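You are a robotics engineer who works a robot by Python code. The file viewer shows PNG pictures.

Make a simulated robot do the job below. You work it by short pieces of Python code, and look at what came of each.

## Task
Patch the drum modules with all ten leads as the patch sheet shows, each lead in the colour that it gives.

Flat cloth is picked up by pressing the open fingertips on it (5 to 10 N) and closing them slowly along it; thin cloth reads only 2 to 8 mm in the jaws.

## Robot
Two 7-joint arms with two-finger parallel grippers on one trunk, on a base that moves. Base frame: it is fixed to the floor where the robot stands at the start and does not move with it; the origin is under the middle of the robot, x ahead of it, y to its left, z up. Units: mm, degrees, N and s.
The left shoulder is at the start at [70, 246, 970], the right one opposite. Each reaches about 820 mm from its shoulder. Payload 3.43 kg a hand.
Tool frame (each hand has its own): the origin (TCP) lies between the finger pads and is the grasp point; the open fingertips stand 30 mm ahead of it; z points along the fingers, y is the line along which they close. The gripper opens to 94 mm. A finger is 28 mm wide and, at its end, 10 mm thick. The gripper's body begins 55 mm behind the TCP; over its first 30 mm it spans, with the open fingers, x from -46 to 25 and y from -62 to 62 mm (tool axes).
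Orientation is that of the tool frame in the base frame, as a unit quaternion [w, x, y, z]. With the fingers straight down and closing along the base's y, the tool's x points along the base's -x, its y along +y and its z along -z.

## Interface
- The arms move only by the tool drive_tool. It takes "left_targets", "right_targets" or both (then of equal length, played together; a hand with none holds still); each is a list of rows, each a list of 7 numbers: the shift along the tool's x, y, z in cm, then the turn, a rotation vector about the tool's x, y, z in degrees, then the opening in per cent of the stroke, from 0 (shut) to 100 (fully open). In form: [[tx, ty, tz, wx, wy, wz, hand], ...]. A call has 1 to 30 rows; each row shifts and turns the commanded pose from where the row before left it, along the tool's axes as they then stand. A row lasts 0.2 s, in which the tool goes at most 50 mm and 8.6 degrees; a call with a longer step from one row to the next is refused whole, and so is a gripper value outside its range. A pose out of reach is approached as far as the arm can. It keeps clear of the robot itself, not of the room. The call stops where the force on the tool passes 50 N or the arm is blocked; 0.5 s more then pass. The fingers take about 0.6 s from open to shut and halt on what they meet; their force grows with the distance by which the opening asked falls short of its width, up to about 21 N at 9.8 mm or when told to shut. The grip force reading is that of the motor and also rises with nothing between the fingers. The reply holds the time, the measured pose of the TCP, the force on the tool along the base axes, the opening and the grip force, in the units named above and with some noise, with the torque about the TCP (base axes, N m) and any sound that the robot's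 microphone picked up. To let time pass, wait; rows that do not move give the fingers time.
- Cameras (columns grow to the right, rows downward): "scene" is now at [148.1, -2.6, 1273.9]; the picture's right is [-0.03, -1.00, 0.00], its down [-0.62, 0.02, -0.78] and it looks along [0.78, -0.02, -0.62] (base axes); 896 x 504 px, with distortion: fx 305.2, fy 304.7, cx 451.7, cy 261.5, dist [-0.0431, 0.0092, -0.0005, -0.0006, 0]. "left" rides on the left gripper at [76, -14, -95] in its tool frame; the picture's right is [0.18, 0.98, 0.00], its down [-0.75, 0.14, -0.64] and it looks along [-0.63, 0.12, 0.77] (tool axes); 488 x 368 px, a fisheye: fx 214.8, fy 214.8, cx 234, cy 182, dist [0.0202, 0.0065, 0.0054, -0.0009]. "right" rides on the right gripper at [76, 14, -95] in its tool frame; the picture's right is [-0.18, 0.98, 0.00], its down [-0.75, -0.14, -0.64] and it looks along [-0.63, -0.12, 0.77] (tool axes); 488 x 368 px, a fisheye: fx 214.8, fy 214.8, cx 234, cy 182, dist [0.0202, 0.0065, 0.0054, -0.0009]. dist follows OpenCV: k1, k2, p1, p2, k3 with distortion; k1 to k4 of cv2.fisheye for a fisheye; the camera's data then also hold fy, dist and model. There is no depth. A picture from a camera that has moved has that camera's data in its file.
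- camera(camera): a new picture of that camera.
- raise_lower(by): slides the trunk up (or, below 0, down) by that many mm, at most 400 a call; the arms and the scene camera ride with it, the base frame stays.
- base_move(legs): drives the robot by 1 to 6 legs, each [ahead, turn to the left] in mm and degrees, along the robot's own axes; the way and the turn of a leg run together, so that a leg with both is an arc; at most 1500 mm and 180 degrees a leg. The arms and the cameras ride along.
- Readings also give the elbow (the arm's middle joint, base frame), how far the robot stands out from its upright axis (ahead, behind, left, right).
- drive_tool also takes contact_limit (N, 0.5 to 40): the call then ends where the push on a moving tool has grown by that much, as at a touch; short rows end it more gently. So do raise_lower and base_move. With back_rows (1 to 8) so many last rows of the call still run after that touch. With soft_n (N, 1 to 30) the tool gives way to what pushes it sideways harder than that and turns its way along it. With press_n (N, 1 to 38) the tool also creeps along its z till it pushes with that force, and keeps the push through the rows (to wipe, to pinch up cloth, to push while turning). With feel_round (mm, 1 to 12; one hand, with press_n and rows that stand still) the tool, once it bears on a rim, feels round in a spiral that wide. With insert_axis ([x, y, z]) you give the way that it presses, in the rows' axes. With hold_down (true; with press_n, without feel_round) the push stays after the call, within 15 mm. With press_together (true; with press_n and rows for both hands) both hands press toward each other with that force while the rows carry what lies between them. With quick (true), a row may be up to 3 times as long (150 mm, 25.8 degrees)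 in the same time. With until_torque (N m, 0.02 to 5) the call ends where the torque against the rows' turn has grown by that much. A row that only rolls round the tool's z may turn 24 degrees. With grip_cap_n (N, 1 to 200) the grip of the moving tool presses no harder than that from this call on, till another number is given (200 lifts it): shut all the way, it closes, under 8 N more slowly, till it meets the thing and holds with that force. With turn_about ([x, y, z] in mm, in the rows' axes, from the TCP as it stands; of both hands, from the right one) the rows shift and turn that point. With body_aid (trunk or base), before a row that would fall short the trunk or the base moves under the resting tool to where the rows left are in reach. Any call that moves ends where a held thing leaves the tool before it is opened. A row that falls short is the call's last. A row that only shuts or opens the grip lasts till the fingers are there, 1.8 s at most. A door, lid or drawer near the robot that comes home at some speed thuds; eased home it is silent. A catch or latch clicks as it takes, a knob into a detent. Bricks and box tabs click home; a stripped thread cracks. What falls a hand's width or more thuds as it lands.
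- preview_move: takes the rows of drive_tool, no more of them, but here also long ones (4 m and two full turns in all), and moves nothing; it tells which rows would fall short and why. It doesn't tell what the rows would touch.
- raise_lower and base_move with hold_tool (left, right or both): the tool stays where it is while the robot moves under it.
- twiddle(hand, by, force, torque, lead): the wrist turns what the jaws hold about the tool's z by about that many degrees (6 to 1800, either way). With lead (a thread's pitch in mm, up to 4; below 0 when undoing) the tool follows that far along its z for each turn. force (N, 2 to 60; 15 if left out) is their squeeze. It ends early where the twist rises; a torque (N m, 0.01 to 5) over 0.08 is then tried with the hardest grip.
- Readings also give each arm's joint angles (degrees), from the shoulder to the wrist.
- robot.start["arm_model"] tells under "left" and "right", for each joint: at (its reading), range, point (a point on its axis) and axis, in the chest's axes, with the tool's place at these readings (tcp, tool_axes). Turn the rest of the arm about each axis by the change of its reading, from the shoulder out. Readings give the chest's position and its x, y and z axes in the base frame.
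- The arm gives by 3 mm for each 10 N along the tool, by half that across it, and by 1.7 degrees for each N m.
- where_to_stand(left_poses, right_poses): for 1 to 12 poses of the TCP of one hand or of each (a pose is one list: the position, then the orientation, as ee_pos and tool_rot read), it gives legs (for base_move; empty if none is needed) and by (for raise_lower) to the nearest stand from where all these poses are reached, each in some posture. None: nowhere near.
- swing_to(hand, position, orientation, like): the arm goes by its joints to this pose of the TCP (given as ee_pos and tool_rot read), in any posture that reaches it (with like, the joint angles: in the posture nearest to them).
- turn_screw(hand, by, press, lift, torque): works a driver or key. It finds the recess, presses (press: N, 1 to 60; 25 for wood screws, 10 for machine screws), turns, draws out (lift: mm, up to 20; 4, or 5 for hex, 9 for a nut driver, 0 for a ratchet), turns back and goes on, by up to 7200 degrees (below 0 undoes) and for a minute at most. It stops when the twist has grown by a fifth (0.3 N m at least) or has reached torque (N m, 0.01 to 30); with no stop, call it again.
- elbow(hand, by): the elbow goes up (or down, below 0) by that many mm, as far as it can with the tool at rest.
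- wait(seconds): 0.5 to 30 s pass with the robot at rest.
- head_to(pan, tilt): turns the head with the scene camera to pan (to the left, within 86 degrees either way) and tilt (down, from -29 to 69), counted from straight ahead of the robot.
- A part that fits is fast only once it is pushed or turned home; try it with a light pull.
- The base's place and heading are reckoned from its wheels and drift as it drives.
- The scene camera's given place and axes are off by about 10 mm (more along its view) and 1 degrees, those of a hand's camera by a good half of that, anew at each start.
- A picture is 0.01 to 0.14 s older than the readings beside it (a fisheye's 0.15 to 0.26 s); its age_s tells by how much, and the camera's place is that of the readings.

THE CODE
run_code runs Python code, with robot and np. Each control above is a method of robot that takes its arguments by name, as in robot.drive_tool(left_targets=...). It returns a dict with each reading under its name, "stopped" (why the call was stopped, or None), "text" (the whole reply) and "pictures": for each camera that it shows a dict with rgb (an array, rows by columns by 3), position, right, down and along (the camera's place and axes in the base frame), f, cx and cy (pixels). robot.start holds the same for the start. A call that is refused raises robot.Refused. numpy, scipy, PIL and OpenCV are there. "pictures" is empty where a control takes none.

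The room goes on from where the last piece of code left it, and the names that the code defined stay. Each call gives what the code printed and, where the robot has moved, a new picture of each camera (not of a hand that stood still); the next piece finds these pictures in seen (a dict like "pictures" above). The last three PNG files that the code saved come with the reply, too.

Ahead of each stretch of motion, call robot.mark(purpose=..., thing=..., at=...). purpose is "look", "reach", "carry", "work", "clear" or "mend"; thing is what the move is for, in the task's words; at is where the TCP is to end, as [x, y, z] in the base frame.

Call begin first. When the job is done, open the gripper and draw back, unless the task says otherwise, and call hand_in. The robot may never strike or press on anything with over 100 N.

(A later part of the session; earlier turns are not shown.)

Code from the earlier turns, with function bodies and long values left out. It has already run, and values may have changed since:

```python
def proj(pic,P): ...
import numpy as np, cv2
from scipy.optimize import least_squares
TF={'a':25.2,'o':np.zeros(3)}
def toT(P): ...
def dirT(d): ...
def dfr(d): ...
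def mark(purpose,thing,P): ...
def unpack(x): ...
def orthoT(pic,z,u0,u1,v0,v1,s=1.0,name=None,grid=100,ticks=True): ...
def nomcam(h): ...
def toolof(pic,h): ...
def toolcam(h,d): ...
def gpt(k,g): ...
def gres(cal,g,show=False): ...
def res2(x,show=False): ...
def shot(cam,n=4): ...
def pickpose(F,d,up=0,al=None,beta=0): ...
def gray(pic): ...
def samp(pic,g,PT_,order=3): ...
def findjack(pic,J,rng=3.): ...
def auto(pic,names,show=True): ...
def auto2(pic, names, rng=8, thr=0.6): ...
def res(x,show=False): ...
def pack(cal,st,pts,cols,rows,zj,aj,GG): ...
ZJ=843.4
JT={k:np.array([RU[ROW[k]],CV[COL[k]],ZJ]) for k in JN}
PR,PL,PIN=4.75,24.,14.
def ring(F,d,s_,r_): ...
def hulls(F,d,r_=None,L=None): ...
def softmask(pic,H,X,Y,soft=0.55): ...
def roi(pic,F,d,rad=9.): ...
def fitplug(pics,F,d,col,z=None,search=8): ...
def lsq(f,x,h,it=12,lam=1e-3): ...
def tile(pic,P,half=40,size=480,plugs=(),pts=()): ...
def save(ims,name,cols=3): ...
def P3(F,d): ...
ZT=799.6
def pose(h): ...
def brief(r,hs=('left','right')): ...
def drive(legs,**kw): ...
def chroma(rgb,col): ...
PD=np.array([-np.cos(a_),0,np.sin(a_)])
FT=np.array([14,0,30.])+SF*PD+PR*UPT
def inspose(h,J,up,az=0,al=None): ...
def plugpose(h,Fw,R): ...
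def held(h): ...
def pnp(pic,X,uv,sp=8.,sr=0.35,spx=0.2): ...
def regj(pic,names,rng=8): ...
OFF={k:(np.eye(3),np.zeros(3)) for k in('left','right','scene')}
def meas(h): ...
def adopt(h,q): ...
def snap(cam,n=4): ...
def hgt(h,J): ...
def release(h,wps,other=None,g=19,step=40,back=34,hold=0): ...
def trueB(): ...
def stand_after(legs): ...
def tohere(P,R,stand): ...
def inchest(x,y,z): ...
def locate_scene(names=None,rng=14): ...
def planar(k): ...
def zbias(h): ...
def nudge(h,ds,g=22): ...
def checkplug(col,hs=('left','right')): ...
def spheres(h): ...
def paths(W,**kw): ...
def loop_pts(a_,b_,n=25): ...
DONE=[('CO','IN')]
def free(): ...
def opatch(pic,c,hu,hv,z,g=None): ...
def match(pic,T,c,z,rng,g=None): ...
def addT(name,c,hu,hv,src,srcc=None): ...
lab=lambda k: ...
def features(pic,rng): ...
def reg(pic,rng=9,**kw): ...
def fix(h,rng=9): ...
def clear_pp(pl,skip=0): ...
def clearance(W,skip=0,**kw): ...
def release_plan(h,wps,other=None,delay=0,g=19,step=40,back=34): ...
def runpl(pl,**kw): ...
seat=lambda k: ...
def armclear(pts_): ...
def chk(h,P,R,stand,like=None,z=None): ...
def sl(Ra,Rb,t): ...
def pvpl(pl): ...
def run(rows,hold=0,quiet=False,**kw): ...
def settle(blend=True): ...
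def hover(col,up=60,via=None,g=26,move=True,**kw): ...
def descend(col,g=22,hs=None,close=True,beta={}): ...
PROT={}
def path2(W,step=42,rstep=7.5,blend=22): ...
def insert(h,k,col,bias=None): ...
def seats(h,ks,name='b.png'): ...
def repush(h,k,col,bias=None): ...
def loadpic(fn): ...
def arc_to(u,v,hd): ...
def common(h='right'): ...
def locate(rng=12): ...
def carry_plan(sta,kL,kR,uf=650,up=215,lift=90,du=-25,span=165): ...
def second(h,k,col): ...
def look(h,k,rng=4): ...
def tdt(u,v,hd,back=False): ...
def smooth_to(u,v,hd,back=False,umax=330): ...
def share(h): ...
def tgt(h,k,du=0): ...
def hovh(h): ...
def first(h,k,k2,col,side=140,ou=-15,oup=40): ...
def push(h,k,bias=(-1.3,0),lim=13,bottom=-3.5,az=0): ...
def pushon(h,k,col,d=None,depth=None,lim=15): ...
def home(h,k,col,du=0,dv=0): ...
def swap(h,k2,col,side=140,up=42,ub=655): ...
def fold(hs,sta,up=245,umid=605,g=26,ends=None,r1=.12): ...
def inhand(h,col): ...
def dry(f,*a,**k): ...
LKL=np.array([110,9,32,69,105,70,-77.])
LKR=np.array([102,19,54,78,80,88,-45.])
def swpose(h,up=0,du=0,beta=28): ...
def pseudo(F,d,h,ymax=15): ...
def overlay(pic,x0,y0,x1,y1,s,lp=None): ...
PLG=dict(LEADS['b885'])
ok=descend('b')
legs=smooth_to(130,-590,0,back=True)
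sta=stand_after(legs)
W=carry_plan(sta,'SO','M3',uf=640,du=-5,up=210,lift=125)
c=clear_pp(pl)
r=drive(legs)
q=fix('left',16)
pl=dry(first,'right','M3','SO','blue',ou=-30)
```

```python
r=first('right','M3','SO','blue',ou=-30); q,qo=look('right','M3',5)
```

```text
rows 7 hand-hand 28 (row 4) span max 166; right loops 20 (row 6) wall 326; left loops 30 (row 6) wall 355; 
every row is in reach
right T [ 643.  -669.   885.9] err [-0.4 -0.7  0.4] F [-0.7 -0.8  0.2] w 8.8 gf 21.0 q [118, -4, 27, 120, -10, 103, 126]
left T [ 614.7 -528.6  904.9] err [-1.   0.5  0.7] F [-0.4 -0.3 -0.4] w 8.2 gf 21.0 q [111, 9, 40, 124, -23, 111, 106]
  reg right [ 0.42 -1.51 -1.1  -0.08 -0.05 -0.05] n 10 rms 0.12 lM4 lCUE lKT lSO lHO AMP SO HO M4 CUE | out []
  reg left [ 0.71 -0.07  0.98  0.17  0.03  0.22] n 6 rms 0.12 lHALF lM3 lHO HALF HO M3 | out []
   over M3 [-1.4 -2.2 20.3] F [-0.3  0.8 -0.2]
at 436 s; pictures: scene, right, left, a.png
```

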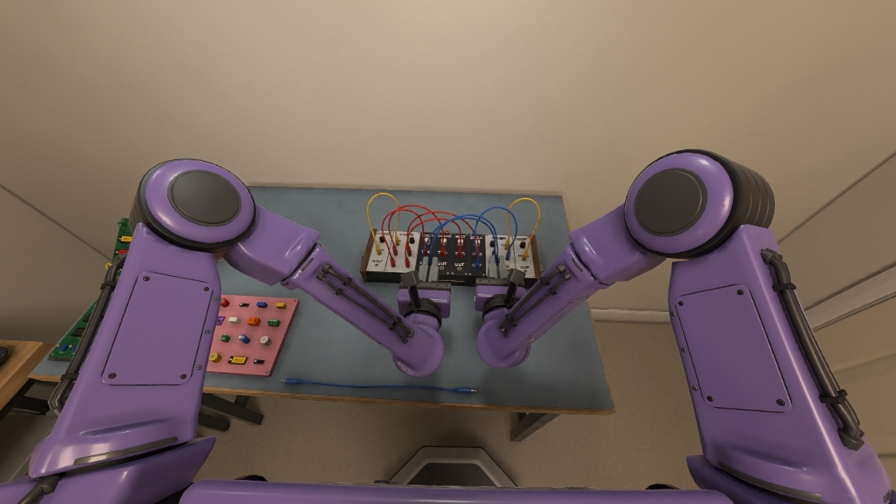

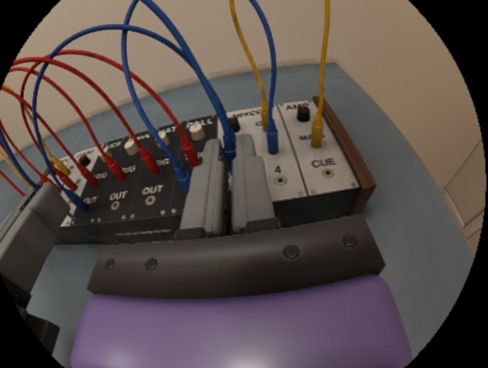

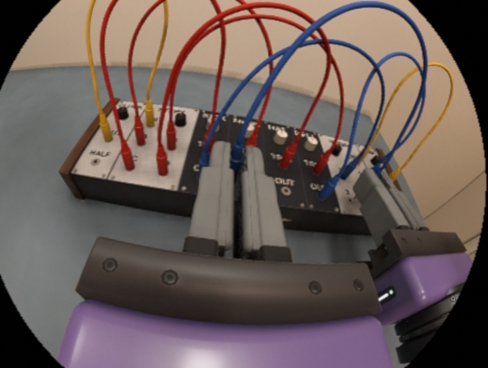

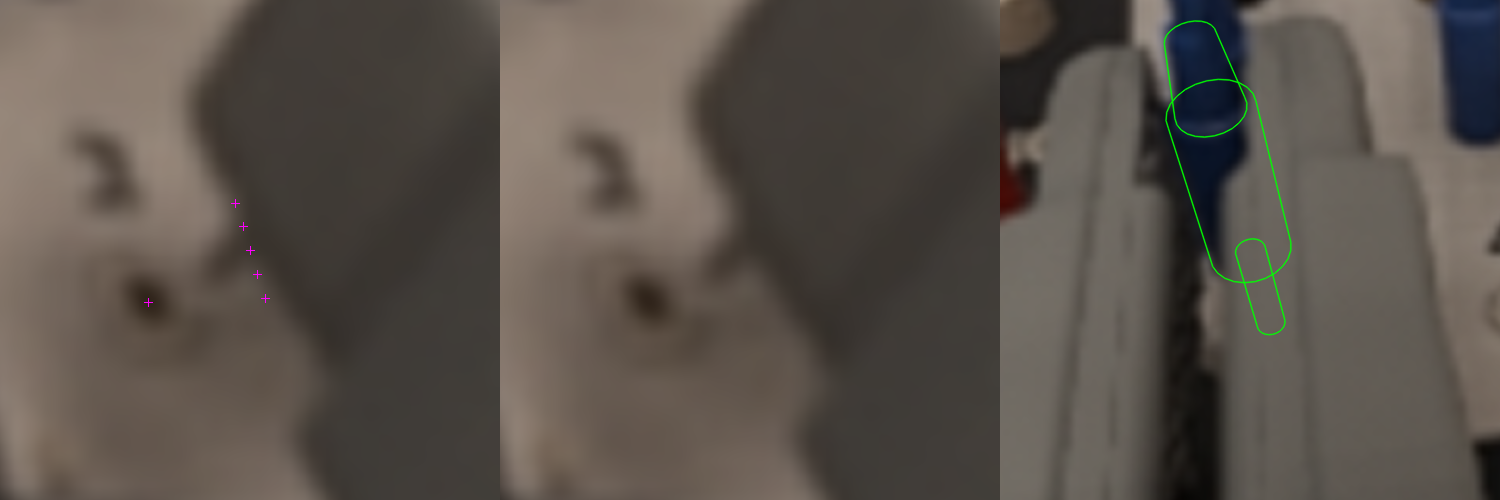

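```python
def pinoff(h,qo,px,half=16,size=500):
    F_,d_=held(h); tip=F_+d_*11; c=proj(qo,tip)[0]; s_=size/(2*half); t=c+(np.array(px,float)-size/2)/s_
    o=least_squares(lambda x:proj(qo,F_+d_*x[1]+dfr([x[0],0,0]))[0]-t,[0,11]); return o.x.round(1)
print(pinoff('right',qo,(217,270)),pinoff('right',qo,(236,250)))
qq=reg(snap('left',10),4); F_,d_=held('right'); im=tile(qq,F_+d_*11,10,600); im=np.clip((im.astype(float)-50)*2.5,0,255).astype(np.uint8); save([im],'a.png')
print(dirT(meas('right')[0]-pose('right')[0]).round(1))
```

```text
[ 0.8 14.8] [ 0.9 12.3]
  reg left [ 0.   -0.02  0.    0.02  0.02  0.01] n 6 rms 0.12 lHALF lM3 lHO HALF HO M3 | out []
[-0.2 -0.4  0.5]
at 436 s; pictures: a.png
```

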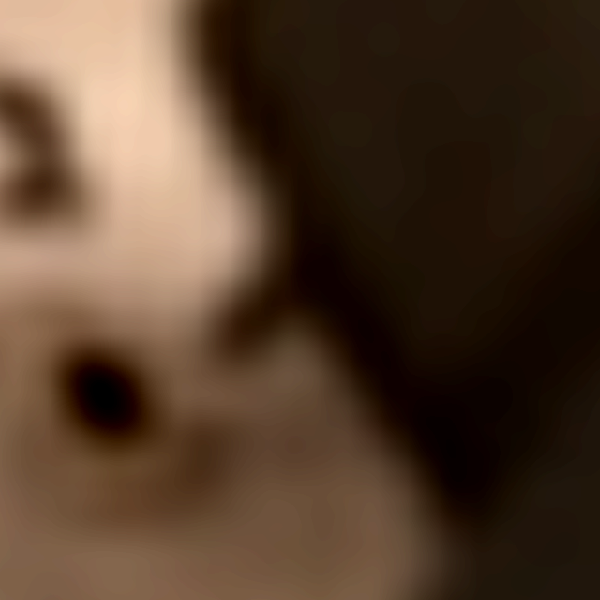

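```python
ok=home('right','M3','blue',du=0.5); print(ok)
```

```text
STOPPED: stopped in row 18 (right hand): the force on the tool changed by as much as was asked; the commanded pose now 
right T [ 642.8 -669.6  866.1] err [-0.7 -0.7  4.1] F [-1.6 -0.5  4. ] w 8.8 gf 21.5 q [114, -6, 26, 116, -12, 106, 127]
  | heard: snap
   height [-1.3 -1.3  1.9]
True
at 440 s; pictures: scene, right
```

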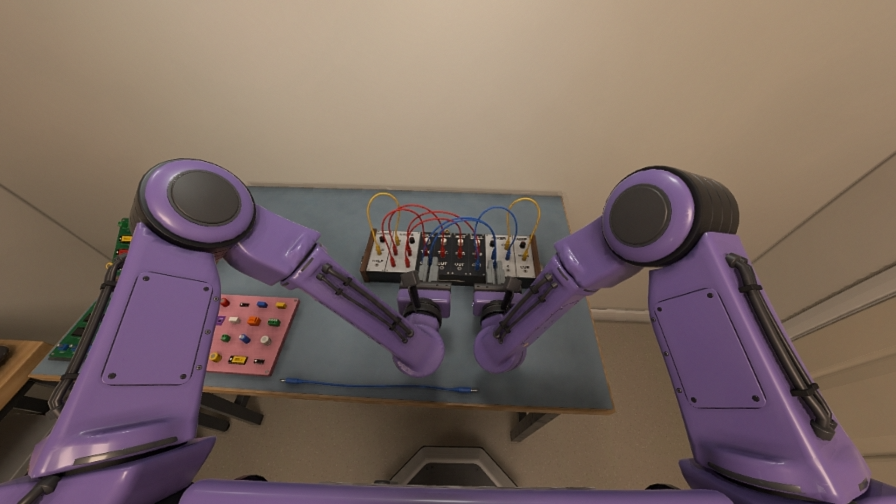

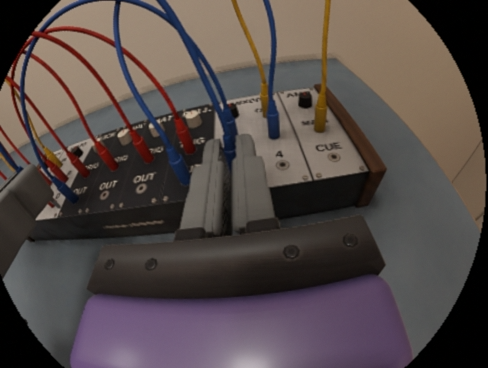

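```python
pl=dry(swap,'right','SO','blue',ub=636,side=148)
for h in pl: print(h,[tuple(toT(P+R@FT).round(0).astype(int).tolist()) for P,R,g in pl[h]])
c=clear_pp(pl,2); assert c['left']>3 and c['right']>3
r=swap('right','SO','blue',ub=636,side=148); q,qo=look('left','SO')
```

```text
rows 6 hand-hand 22 (row 3) span max 154; left loops 22 (row 4) wall 327; right loops 45 (row 3) wall 326; 
every row is in reach
left [(642, -529, 885), (642, -529, 885), (649, -534, 882), (659, -543, 878), (669, -548, 870), (670, -548, 864)]
right [(671, -670, 846), (671, -670, 846), (656, -670, 848), (637, -674, 860), (635, -690, 878), (635, -696, 885)]
rows 6 hand-hand 22 (row 3) span max 154; left loops 22 (row 4) wall 327; right loops 29 (row 2) wall 326; 
rows 6 hand-hand 22 (row 3) span max 154; left loops 22 (row 4) wall 327; right loops 45 (row 3) wall 326; 
every row is in reach
left T [ 642.8 -548.1  885.9] err [0.2 1.  0.8] F [0.5 0.3 0.3] w 8.2 gf 20.7 q [106, 7, 41, 115, -22, 106, 106]
right T [ 607.3 -696.4  906.9] err [ 3.   0.  -0.4] F [-0.2  0.2 -0.3] w 17.7 gf 0.0 q [124, -1, 27, 130, -13, 107, 127]
  reg left [ 0.16  0.09  0.13  0.01  0.01 -0.16] n 5 rms 0.12 lHALF lCUE HALF M4 CUE | out []
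  reg right [ 2.13  0.6  -0.87  0.19  0.08 -0.14] n 7 rms 0.14 lCUE lSO lHO HALF SO HO CUE | out []
   over SO [-1.5  0.8 21.5] F [ 0.5 -0.7 -0.3]
at 443 s; pictures: scene, right, left, a.png
```

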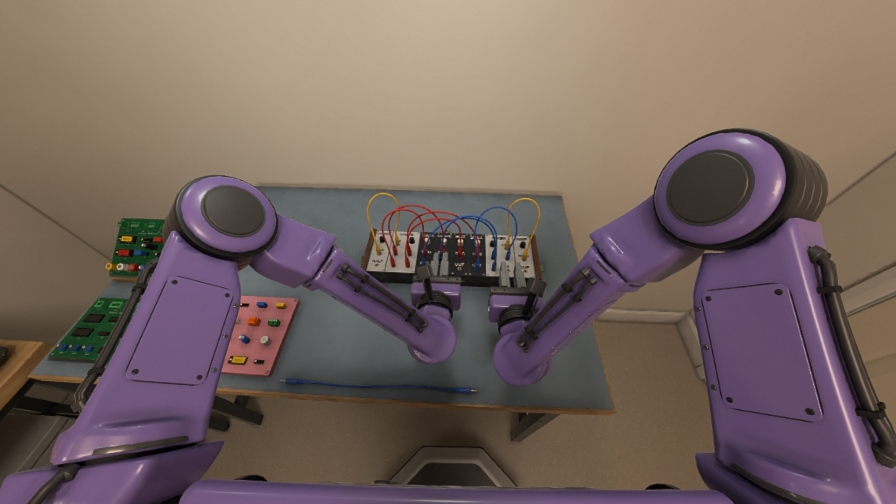

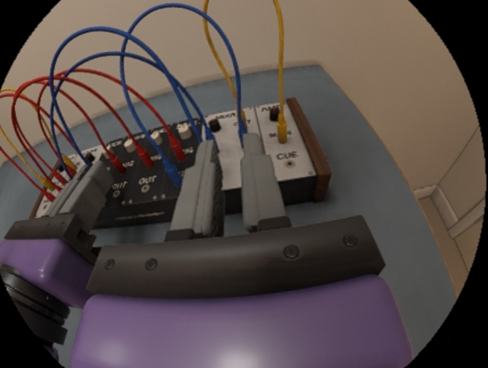

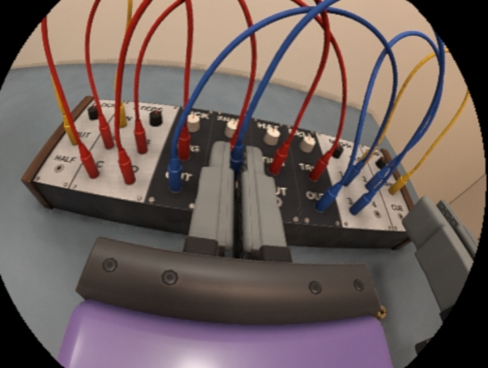

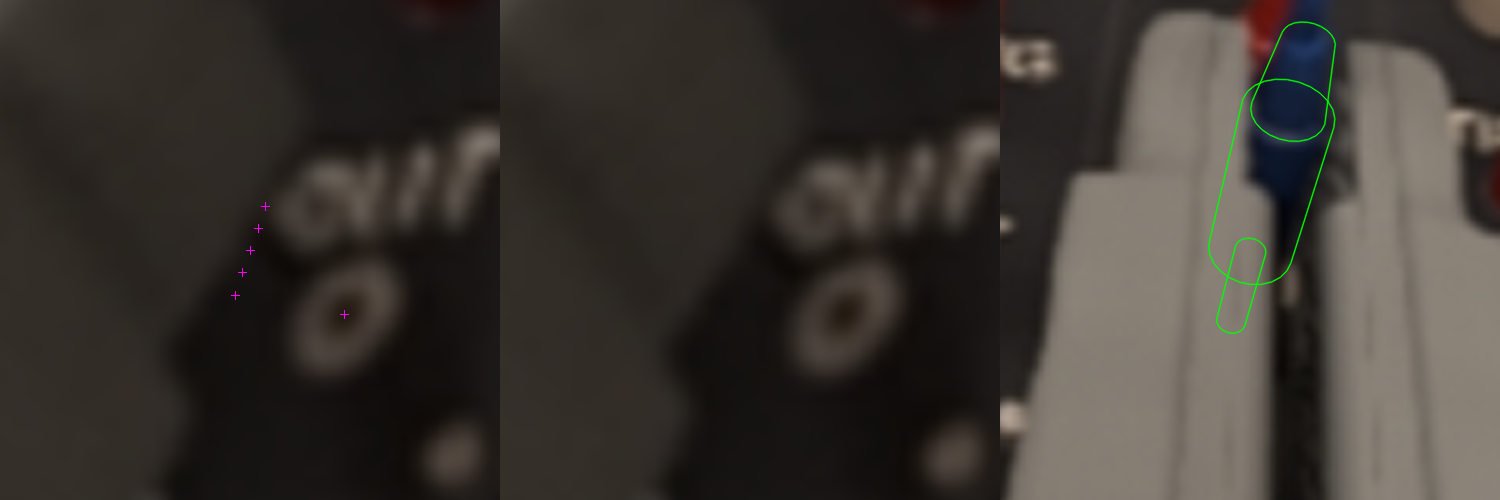

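```python
ok=home('left','SO','blue'); print(ok)
S=reg(snap('scene',6),8)
if S is None: S=snap('scene',6)
NEWF={}
ims=[]
for h,F0,d0 in(('left',(410,-258),(0,1.)),('right',(413,-622),(0,-1.))):
    F2,d2,info=fitplug(S,np.array(F0,float),np.array(d0),'b',z=ZT+PR,search=14); print(h,F2,d2,info); NEWF[h]=(F2,d2); ims.append(tile(S,P3(F2,d2)[0],25,450,[P3(F2,d2)]))
save(ims,'a.png'); orthoT(S,ZT+2,350,520,-680,-180,3,'b.png',grid=50)
```

```text
STOPPED: stopped in row 18 (left hand): the force on the tool changed by as much as was asked; the commanded pose now l
left T [ 642.3 -548.4  867.9] err [-0.4 -0.3  6.1] F [-1.6  0.4  4. ] w 8.2 gf 21.0 q [103, 5, 39, 112, -25, 109, 107]
  | heard: snap
   height [-1.9  0.   3.5]
True
  reg scene [ 2.98  1.33  0.18  0.18 -0.02  0.14] n 5 rms 0.19 lHALF lHO HALF M4 CUE | out []
left [ 408.07 -261.71] [0. 1.] {'r': np.float64(4.37), 'rms': 0.086, 'yaw': np.float64(89.7)}
right [ 411.16 -619.77] [ 0.04 -1.  ] {'r': np.float64(4.59), 'rms': 0.1, 'yaw': np.float64(-88.0)}
at 447 s; pictures: scene, left, a.png, b.png
```

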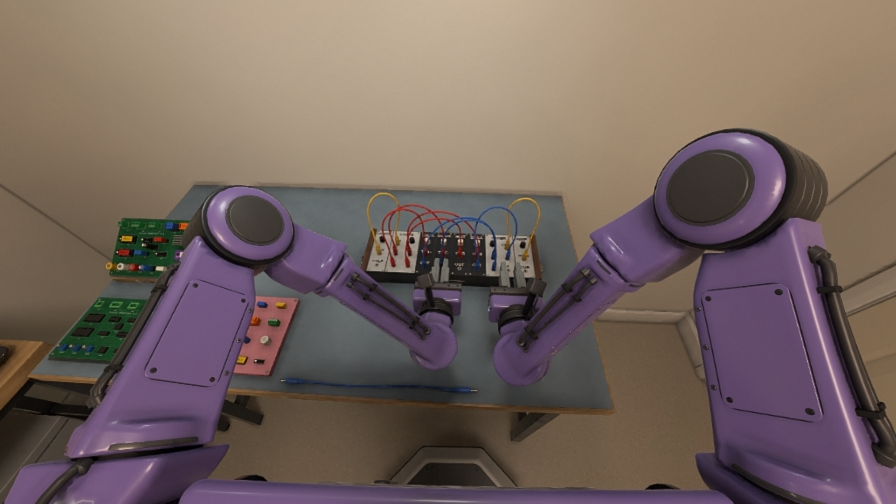

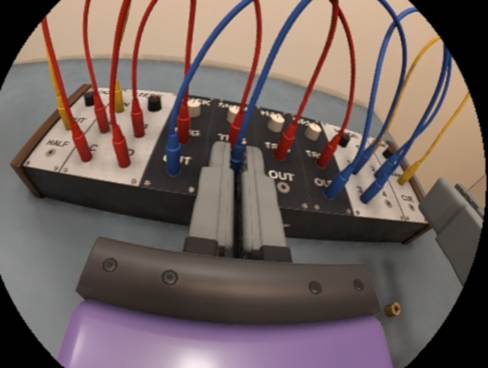

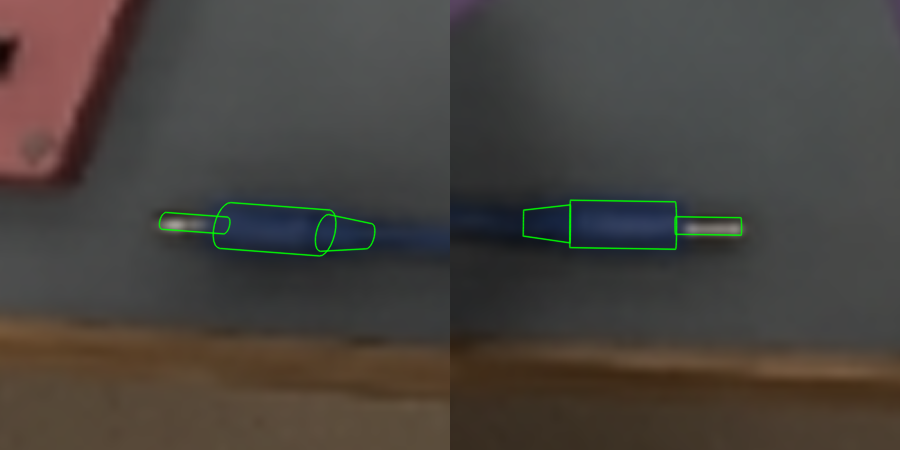

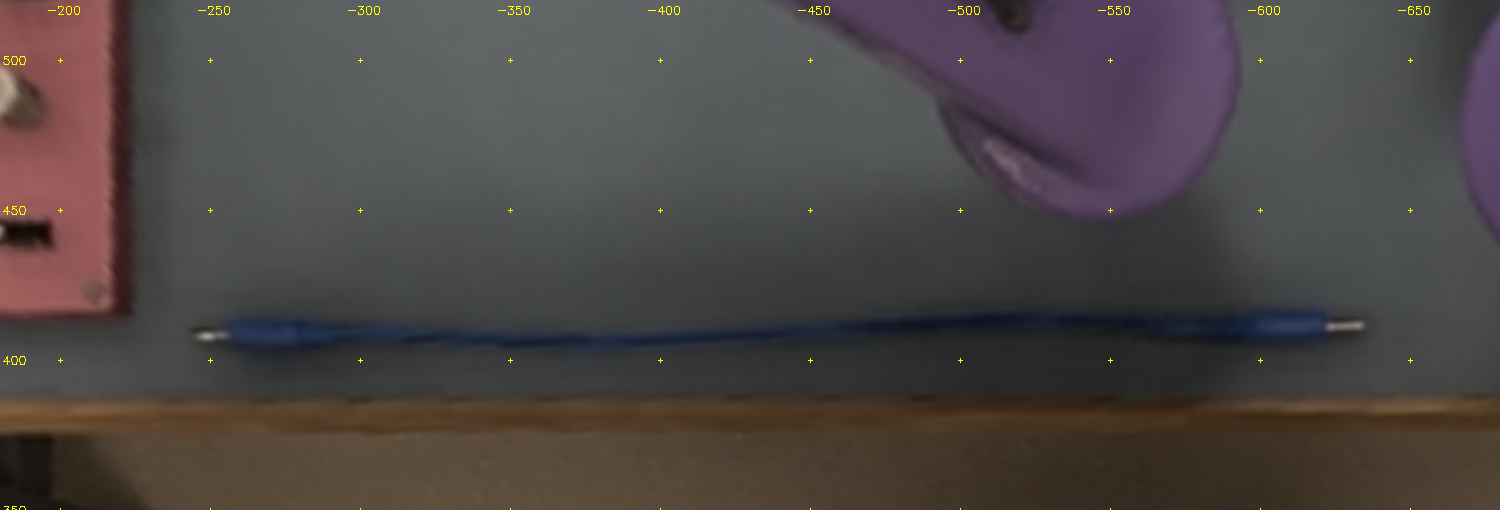

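```python
DONE.append(('SO','M3'))
OFF['scene']=planar('left'); S=snap('scene',6)
PLG={}
for h,F0,d0 in(('left',(408,-259),(0,1.)),('right',(411,-621),(0,-1.))):
    F2,d2,info=fitplug(S,np.array(F0,float),np.array(d0),'b',z=ZT+PR,search=6); print(h,F2,d2,info); PLG[h]=(F2,d2)
PLG['left']=(PLG['left'][0]+[0,2],PLG['left'][1])
print(robot.start['arm_model']['left']['range'], toT(trueB()[0]).round(0),trueB()[1]-TF['a'])
for legs in ([[0.01,0]],[[-60,0]],[[-70,8]]):
    sta=stand_after(legs); print(legs,toT(sta[0]).round(0))
    for h in PLG: chk(h,*pickpose(*PLG[h],0),sta,like=LKL if h=='left' else LKR)
    chk('left',*inspose('left',JT['HO'],0),sta); chk('right',*inspose('right',JT['M4'],0),sta)
```

```text
left [ 406.24 -263.14] [0. 1.] {'r': np.float64(4.37), 'rms': 0.087, 'yaw': np.float64(89.8)}
right [ 409.1  -620.78] [ 0.03 -1.  ] {'r': np.float64(4.58), 'rms': 0.101, 'yaw': np.float64(-88.1)}
[[-66.0, 170.0], [-23.0, 147.0], [-147.0, 147.0], [2.0, 144.0], [-164.0, 164.0], [-164.0, 164.0], [-172.0, 172.0]] [ 122. -601.    0.] 1.7192476386755793
[[0.01, 0]] [ 122. -601.    0.]
   left [147.  21.  -2. 142.  84.  33. -27.] err 11.4 elbow [ 353. -242. 1333.] wrist [ 421. -322. 1014.] forearm clear 232
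   right [104.   6.  63. 119.  69.  86.  -8.] err 0.0 elbow [ 485. -843. 1180.] wrist [ 407. -559. 1018.] forearm clear 211
   left [ 91.   9.  52. 106. -32. 110.  92.] err 0.0 elbow [ 473. -323. 1109.] wrist [ 459. -589.  904.] forearm clear 165
   right [ 94.  29.  45. 119. -41. 108.  95.] err 0.0 elbow [ 467. -960. 1120.] wrist [ 459. -702.  904.] forearm clear 164
[[-60, 0]] [  62. -603.    0.]
   left [145.  22.   1. 134.  91.  36. -36.] err 0.0 elbow [ 300. -241. 1326.] wrist [ 406. -323. 1018.] forearm clear 246
   right [104.   8.  61. 110.  71.  86. -18.] err 0.0 elbow [ 425. -853. 1180.] wrist [ 407. -559. 1018.] forearm clear 216
   left [ 90.   9.  53.  96. -25.  96.  97.] err 0.0 elbow [ 413. -325. 1107.] wrist [ 459. -589.  904.] forearm clear 165
   right [ 94.  27.  47. 109. -33.  94. 100.] err 0.0 elbow [ 410. -953. 1123.] wrist [ 459. -702.  904.] forearm clear 164
[[-70, 8]] [  52. -608.    0.]
   left [136.  27.  16. 125.  87.  50. -45.] err 0.0 elbow [ 259. -197. 1292.] wrist [ 406. -323. 1018.] forearm clear 246
   right [105.  16.  59. 115.  71.  85. -14.] err 0.0 elbow [ 447. -848. 1184.] wrist [ 407. -559. 1018.] forearm clear 216
   left [ 87.   0.  56.  86. -23.  86.  98.] err 0.0 elbow [ 368. -328. 1094.] wrist [ 459. -589.  904.] forearm clear 165
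   right [ 96.  36.  43. 114. -36.  99. 100.] err 0.0 elbow [ 432. -950. 1130.] wrist [ 459. -702.  904.] forearm clear 164
at 447 s; pictures: none, as the robot has not moved
```

```python
legs=[[-80,7]]; sta=stand_after(legs)
pl,c,ok=fold(['left'],sta,up=60,umid={'left':560,'right':520},r1=.15)
for h in pl: print(h,[tuple(toT(P+R@FT).round(0).astype(int).tolist()) for P,R,g in pl[h]])
for h in pl: print(h,'lowest',min((spheres(h)[:,:3]@R.T+P)[:,2].__sub__(spheres(h)[:,3]).min() for P,R,g in pl[h][3:]).round(0))
```

```text
left to [ 523. -323.  892.]
right to [ 486. -636.  892.]
rows 21 hand-hand 41 (row 0) span max 292; left loops 82 (row 4) wall 327; right loops 32 (row 4) wall 356; 
every row is in reach
left [(670, -548, 847), (670, -548, 847), (646, -548, 851), (614, -536, 850), (585, -523, 849), (566, -510, 848), (564, -495, 848), (562, -480, 848), (560, -465, 849), (558, -450, 849), (557, -435, 850), (555, -419, 851), (553, -403, 852), (551, -387, 854), (550, -371, 856), (546, -358, 857), (541, -345, 858), (536, -332, 860), (531, -319, 862), (527, -307, 864), (525, -302, 864)]
right [(638, -696, 884), (638, -696, 884), (638, -696, 888), (638, -692, 884), (638, -689, 879), (632, -685, 875), (619, -682, 872), (606, -679, 870), (592, -676, 868), (579, -673, 866), (566, -671, 865), (552, -668, 864), (539, -666, 863), (526, -664, 862), (513, -662, 861), (506, -661, 861), (501, -660, 862), (496, -660, 862), (491, -659, 863), (486, -658, 864), (485, -657, 864)]
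left lowest 843.0
right lowest 861.0
at 447 s; pictures: scene
```

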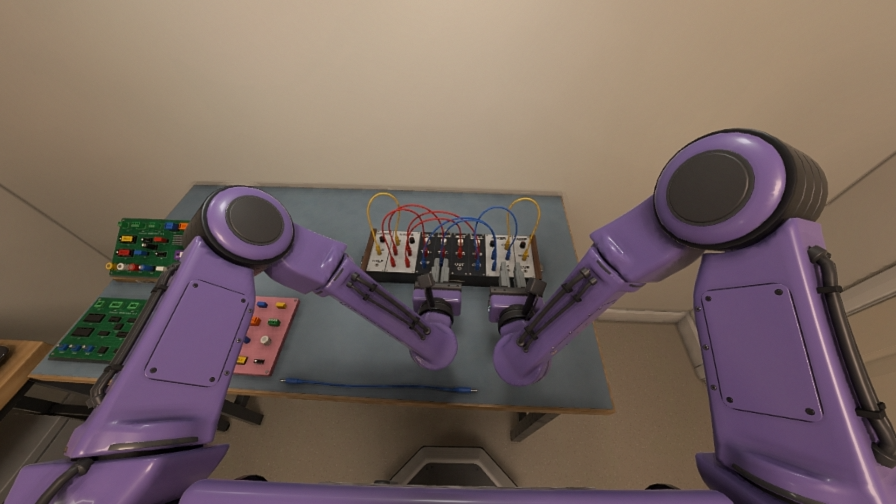

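```python
mark("reach","blue lead at the front",pickpose(*PLG['left'],0)[0])
r=runpl(pl); assert not r.get('stopped'); common('left')
r=drive(legs); assert not r.get('stopped'); q=locate(18)
print(toT(trueB()[0]).round(0),trueB()[1]-TF['a'])
for h in PLG: print(h,toT(pose(h)[0]).round(0),toT(pickpose(*PLG[h],60)[0]).round(0))
ims=[]; settle()
for h in PLG:
    pic=snap(h); F2,d2,info=fitplug(pic,*PLG[h],'b',z=ZT+PR+zbias(h),search=12); print(h,F2,'moved',(F2-PLG[h][0]).round(1),info); PLG[h]=(F2,d2); ims.append(tile(pic,P3(F2,d2)[0],50,450,[P3(F2,d2)]))
save(ims,'a.png')
```

```text
left T [ 522.7 -322.9  891.9] err [ 1.5 -0.5 -1.3] F [-0.4  1.5  0.2] w 24.7 gf 0.1 q [152, -16, -2, 126, 15, -30, 87]
right T [ 486.4 -636.   891.9] err [ 1.6  1.4 -0.3] F [ 0.4  0.3 -0.2] w 24.1 gf 0.1 q [137, 0, 44, 116, 115, 61, -24]
base T [  46.6 -600.5    0. ] hd 7.9 chest z 1122.4 out [462.0, 272.0, 313.0, 314.0]
left T [ 411.2 -283.3  889.9] err [] F [ 0.9  0.8 -0.8] w 24.7 gf 0.1 q [152, -16, -2, 126, 15, -30, 87]
right T [ 411.4 -597.6  893.1] err [] F [ 1.2 -0.8 -1. ] w 24.1 gf 0.0 q [137, 0, 44, 116, 115, 61, -24]
too few ['lHALF']
NO SCENE FIX
[  48. -605.    0.] 8.71924763867558
left [ 411. -283.  890.] [ 406. -283.  892.]
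right [ 411. -598.  893.] [ 408. -599.  892.]
left [ 408.68 -259.06] moved [2.4 2.1] {'r': np.float64(4.29), 'rms': 0.086, 'yaw': np.float64(90.7)}
right [ 411.55 -619.81] moved [2.5 1. ] {'r': np.float64(4.41), 'rms': 0.071, 'yaw': np.float64(-89.1)}
at 454 s; pictures: scene, right, left, a.png
```

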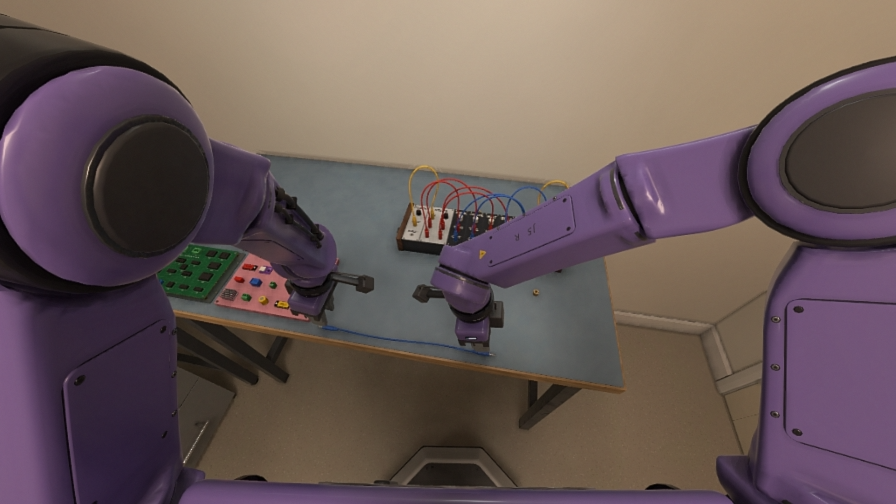

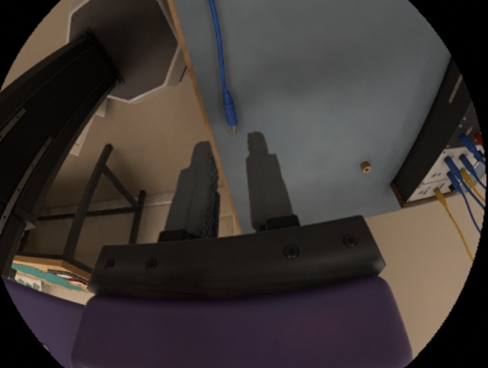

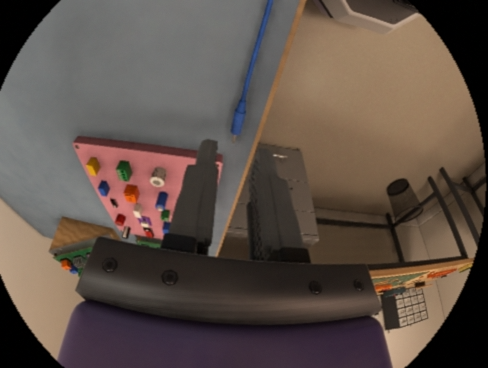

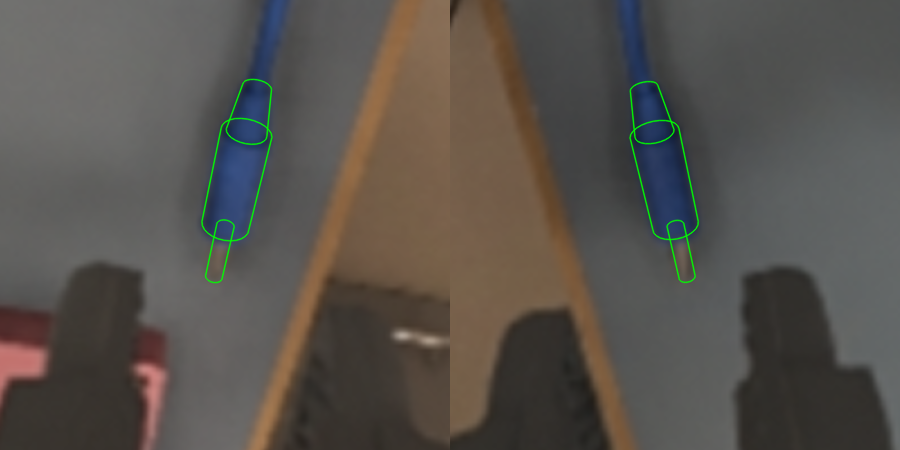

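```python
PLG['left']=(PLG['left'][0]-0.5*PLG['left'][1],PLG['left'][1])
mark("reach","blue lead at the front",pickpose(*PLG['left'],0)[0])
ok=descend('b'); print(ok,PROT)
```

```text
left Fz 6.5 corner z 799.9 plug in tool [-14.    0.4  31.1] {'r': np.float64(3.5), 'rms': 0.177, 'yaw': np.float64(90.3)}
right Fz 5.7 corner z 799.8 plug in tool [-14.7   0.8  31.2] {'r': np.float64(3.89), 'rms': 0.172, 'yaw': np.float64(-88.6)}
left T [ 408.9 -281.8  829.1] err [-1.7  0.4  3.5] F [-0.8 -0.2  5.5] w 8.7 gf 21.2 q [140, -16, -3, 123, 14, -19, 86]
right T [ 411.2 -597.6  829.1] err [-2.4  0.3  2.6] F [0.6 0.1 4.7] w 8.6 gf 20.5 q [129, -6, 39, 113, 112, 53, -16]
True {'left': np.float64(0.4248178604455166), 'right': np.float64(1.0844017652690319)}
at 459 s; pictures: scene, right, left, a.png
```

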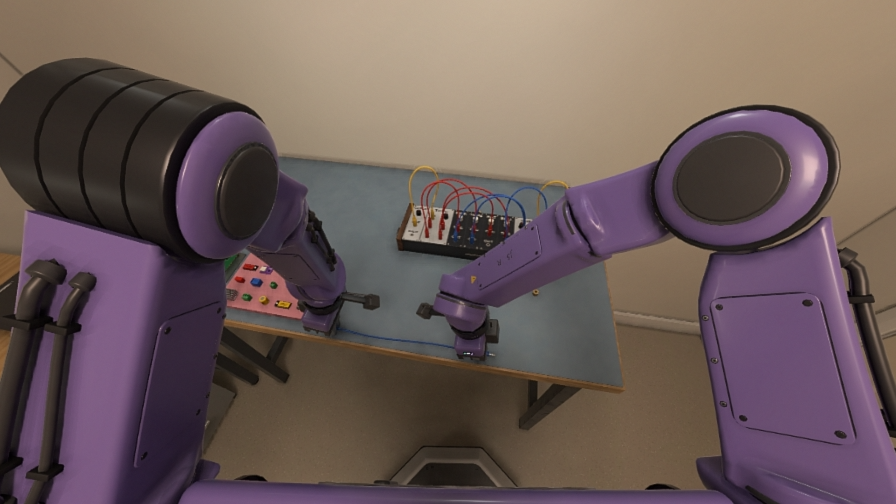

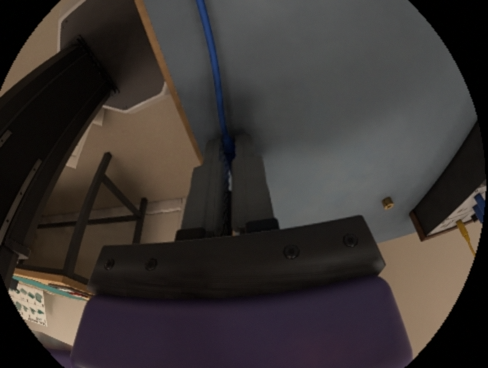

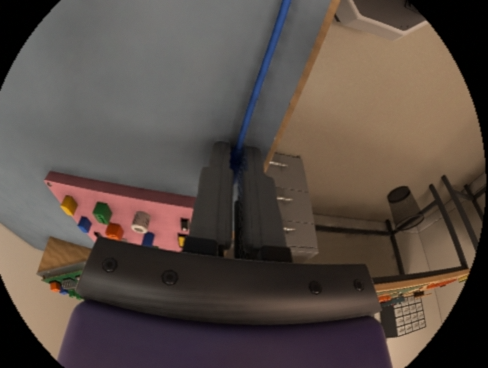

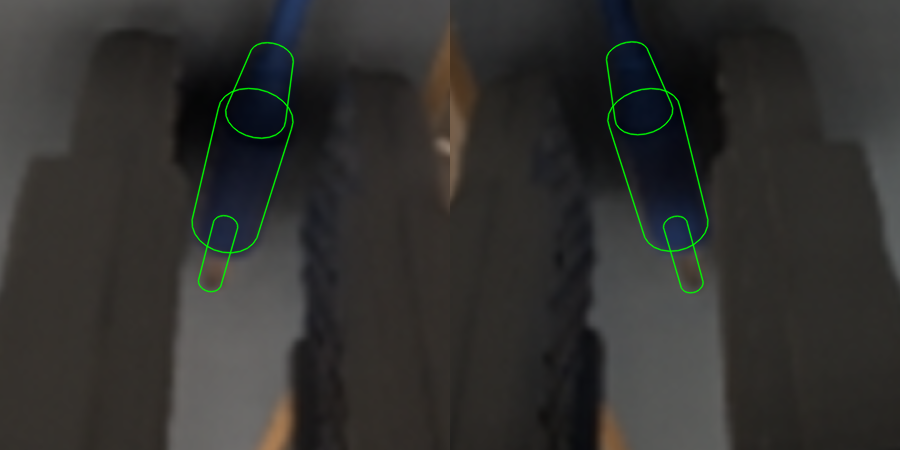

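```python
PROT.update(left=1.5,right=2.0); print(JT['HO'],JT['M4'])
sta=stand_after([[0.001,0]])
W=carry_plan(sta,'HO','M4',uf=625,du=25,up=62,lift=45); pl=path2(W); c=clear_pp(pl); ok=pvpl(pl)
for h in pl: print(h,[tuple(toT(P+R@FT).round(0).astype(int).tolist()) for P,R,g in pl[h]])
# bending of the lead along the way: span against the angle between the plugs
print([ (round(np.linalg.norm((a[0]+a[1]@(FT-33*PD))-(b[0]+b[1]@(FT-33*PD)))), round(np.degrees(np.arccos((a[1]@PD)@(b[1]@PD))))) for a,b in zip(pl['left'],pl['right'])])
```

```text
[ 672.17 -589.28  843.4 ] [ 672.17 -702.52  843.4 ]
left [ 597. -563.  927.]
right [ 597. -728.  927.]
rows 19 hand-hand 47 (row 1) span max 287; left loops 44 (row 18) wall 372; right loops 67 (row 18) wall 372; 
every row is in reach
left [(420, -263, 822), (439, -276, 847), (450, -294, 849), (460, -313, 851), (471, -331, 853), (482, -349, 856), (493, -368, 858), (505, -386, 861), (516, -404, 865), (528, -422, 868), (539, -439, 872), (551, -457, 876), (563, -474, 880), (574, -491, 884), (586, -508, 889), (598, -525, 893), (609, -541, 898), (621, -557, 903), (625, -563, 905)]
right [(423, -616, 822), (442, -616, 847), (452, -622, 849), (462, -628, 851), (473, -634, 853), (484, -641, 856), (495, -647, 859), (506, -653, 861), (517, -659, 865), (529, -666, 868), (540, -672, 872), (552, -679, 876), (564, -686, 880), (575, -693, 884), (587, -701, 889), (598, -709, 894), (609, -717, 898), (621, -725, 903), (625, -728, 905)]
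code151:6: RuntimeWarning: invalid value encountered in arccos
  print([ (round(np.linalg.norm((a[0]+a[1]@(FT-33*PD))-(b[0]+b[1]@(FT-33*PD)))), round(np.degrees(np.arccos((a[1]@PD)@(b[1]@PD))))) for a,b in zip(pl['left'],pl['right'])])
Traceback (most recent call last):
  File "code151", line 6, in <module>
    print([ (round(np.linalg.norm((a[0]+a[1]@(FT-33*PD))-(b[0]+b[1]@(FT-33*PD)))), round(np.degrees(np.arccos((a[1]@PD)@(b[1]@PD))))) for a,b in zip(pl['left'],pl['right'])])
                                                                                   ~~~~~^^^^^^^^^^^^^^^^^^^^^^^^^^^^^^^^^^^^^^^^^^^^
ValueError: cannot convert float NaN to integer
at 459 s; pictures: scene
```

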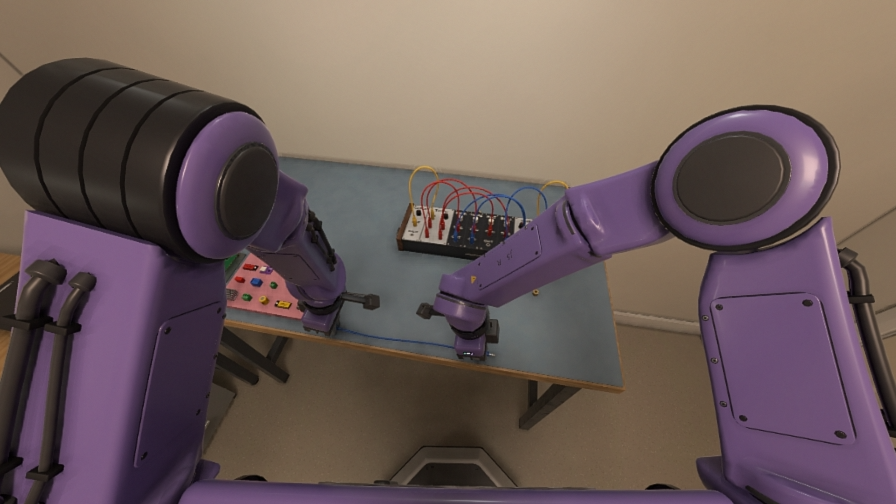

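```python
mark("carry","blue lead to HAT OUT and MIXER 4",inspose('right',[625,-728,ZJ],62)[0])
r=runpl(pl); assert not r.get('stopped'); settle()
q=fix('left',10); q2=fix('right',10)
for h in('left','right'): print(h,toT(held(h)[0]).round(1))
save([tile(snap(h),held(h)[0],45,450,[held(h)]) for h in PLG],'a.png')
pl=dry(first,'right','M4','HO','blue',ou=-30)
for h in pl: print(h,[tuple(toT(P+R@FT).round(0).astype(int).tolist()) for P,R,g in pl[h]])
```

```text
left T [ 597.5 -563.4  926.9] err [-0.6  1.4  0.4] F [ 0.5 -0.7 -0.7] w 8.8 gf 20.6 q [114, -4, 43, 106, -7, 90, 113]
right T [ 597.5 -728.4  926.9] err [-1.8  1.6  0.6] F [-0.8  0.3  0.1] w 8.6 gf 21.2 q [126, 21, 22, 130, -20, 100, 120]
  reg left [-2.63  0.38 -1.6   0.01  0.02 -0.12] n 4 rms 0.11 lHALF HALF M4 CUE | out []
too few ['lHO']
NO FIX right
left [ 622.2 -562.2  903.8]
right [ 624.3 -727.9  905.7]
rows 3 hand-hand 29 (row 2) span max 157; right loops 17 (row 2) wall 326; left loops 28 (row 2) wall 355; 
every row is in reach
right [(639, -719, 895), (663, -704, 877), (670, -703, 866)]
left [(628, -562, 899), (639, -563, 891), (642, -563, 883)]
at 463 s; pictures: scene, right, left, a.png
```

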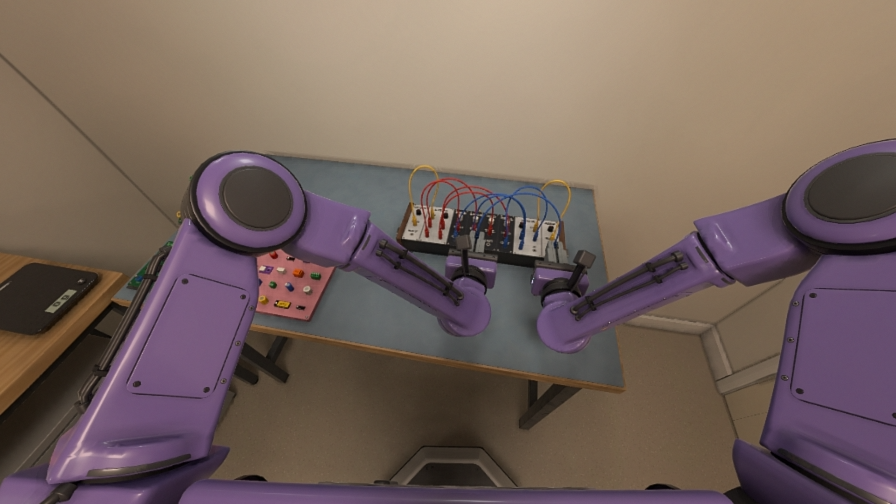

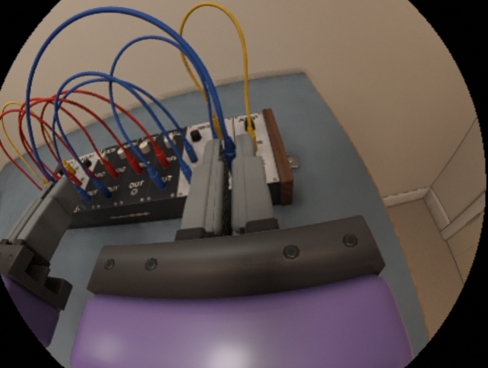

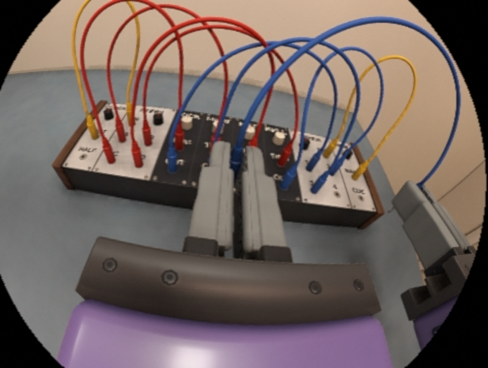

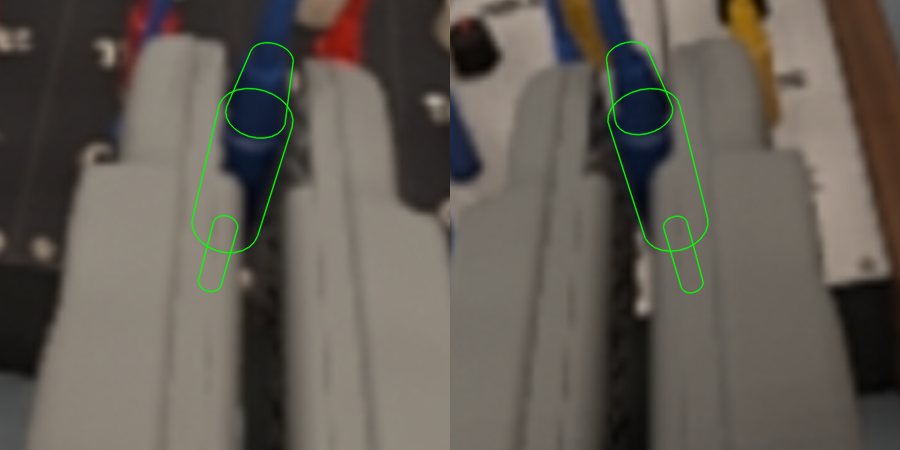

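```python
share('left'); PROT.update(left=2.5,right=2.5)
r=first('right','M4','HO','blue',ou=-30); q,qo=look('right','M4',5)
```

```text
rows 3 hand-hand 29 (row 2) span max 156; right loops 17 (row 2) wall 326; left loops 28 (row 2) wall 355; 
every row is in reach
right T [ 643.  -702.9  888.4] err [-2.1  0.3 -0.9] F [ 0.5 -0.7 -0.8] w 8.6 gf 21.3 q [114, 18, 26, 115, -19, 95, 120]
left T [ 614.7 -562.5  904.9] err [ 0.4  2.8 -0.5] F [0.2 0.1 0. ] w 8.8 gf 20.5 q [110, -4, 41, 100, -8, 87, 114]
  reg right [-0.19 -0.58 -2.14 -0.02  0.07 -0.08] n 5 rms 0.11 lCUE lSO lHO HO CUE | out []
  reg left [ 0.9   1.32 -0.67 -0.01  0.04  0.16] n 4 rms 0.09 lHALF lM4 HALF M4 | out []
   over M4 [-2.8 -0.9 21.2] F [ 0.4 -1.1 -1.4]
at 465 s; pictures: scene, right, left, a.png
```

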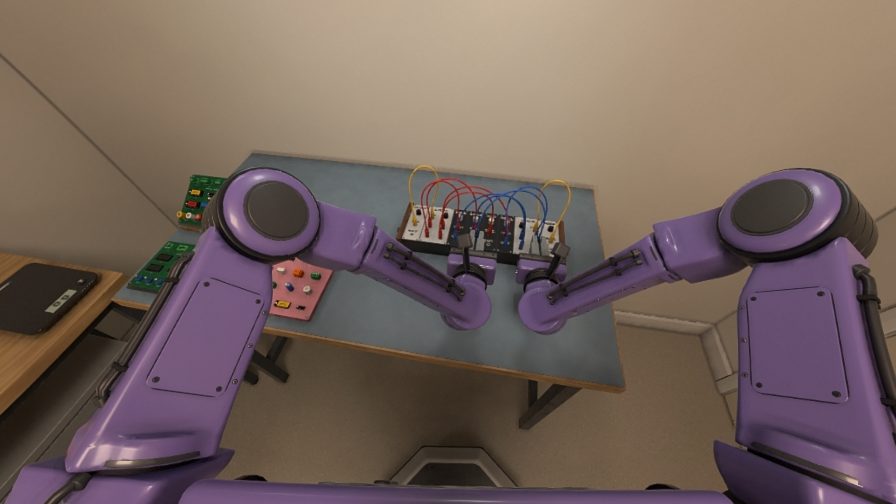

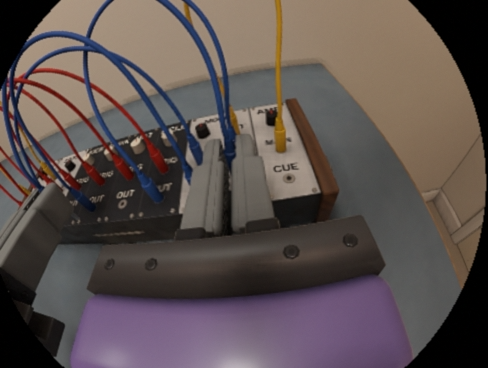

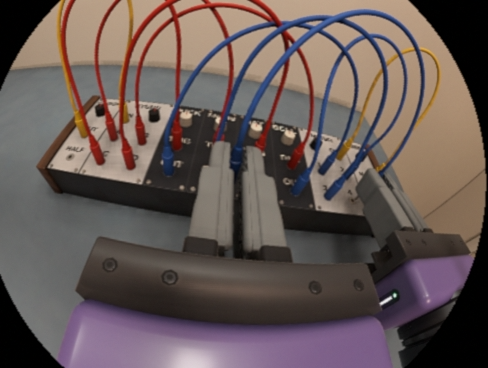

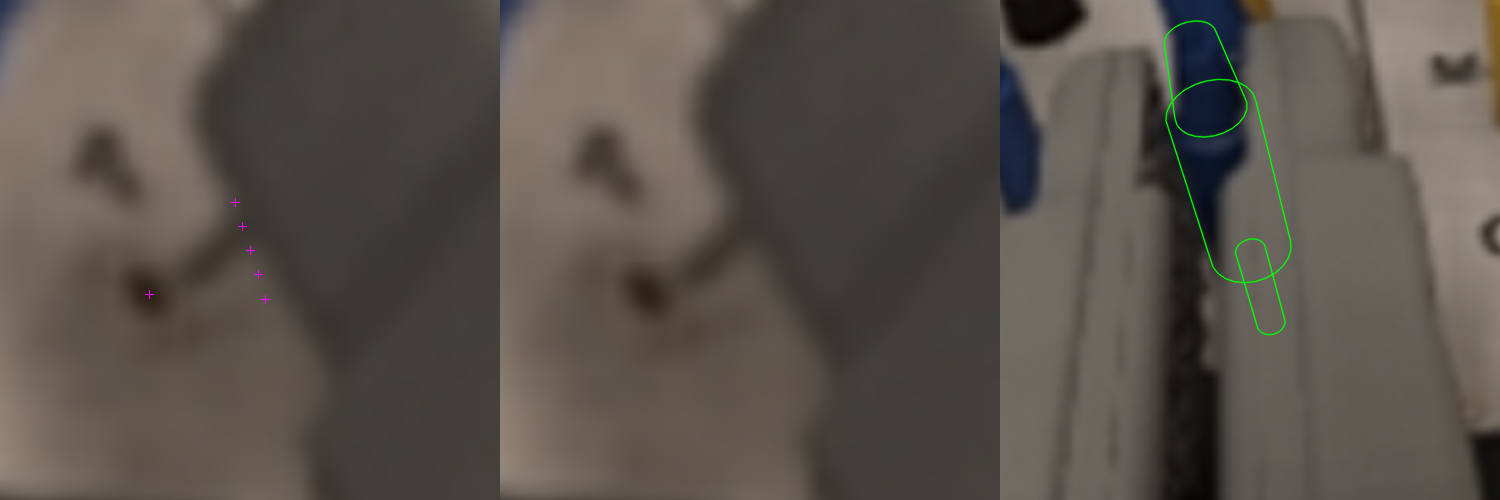

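```python
print(pinoff('right',qo,(190,278)),pinoff('right',qo,(225,249)))
ok=home('right','M4','blue',du=0.2); print(ok)
```

```text
[ 1.9 17.5] [ 1.6 13.3]
STOPPED: stopped in row 11 (right hand): the force on the tool changed by as much as was asked; the commanded pose now 
right T [ 644.  -703.4  881.4] err [ 0.9 -0.5 18.5] F [-1.3  1.   2.4] w 8.6 gf 21.1 q [114, 18, 25, 114, -20, 95, 121]
   height [-0.5 -1.  16.6]
NO SNAP
False
at 468 s; pictures: scene, right
```

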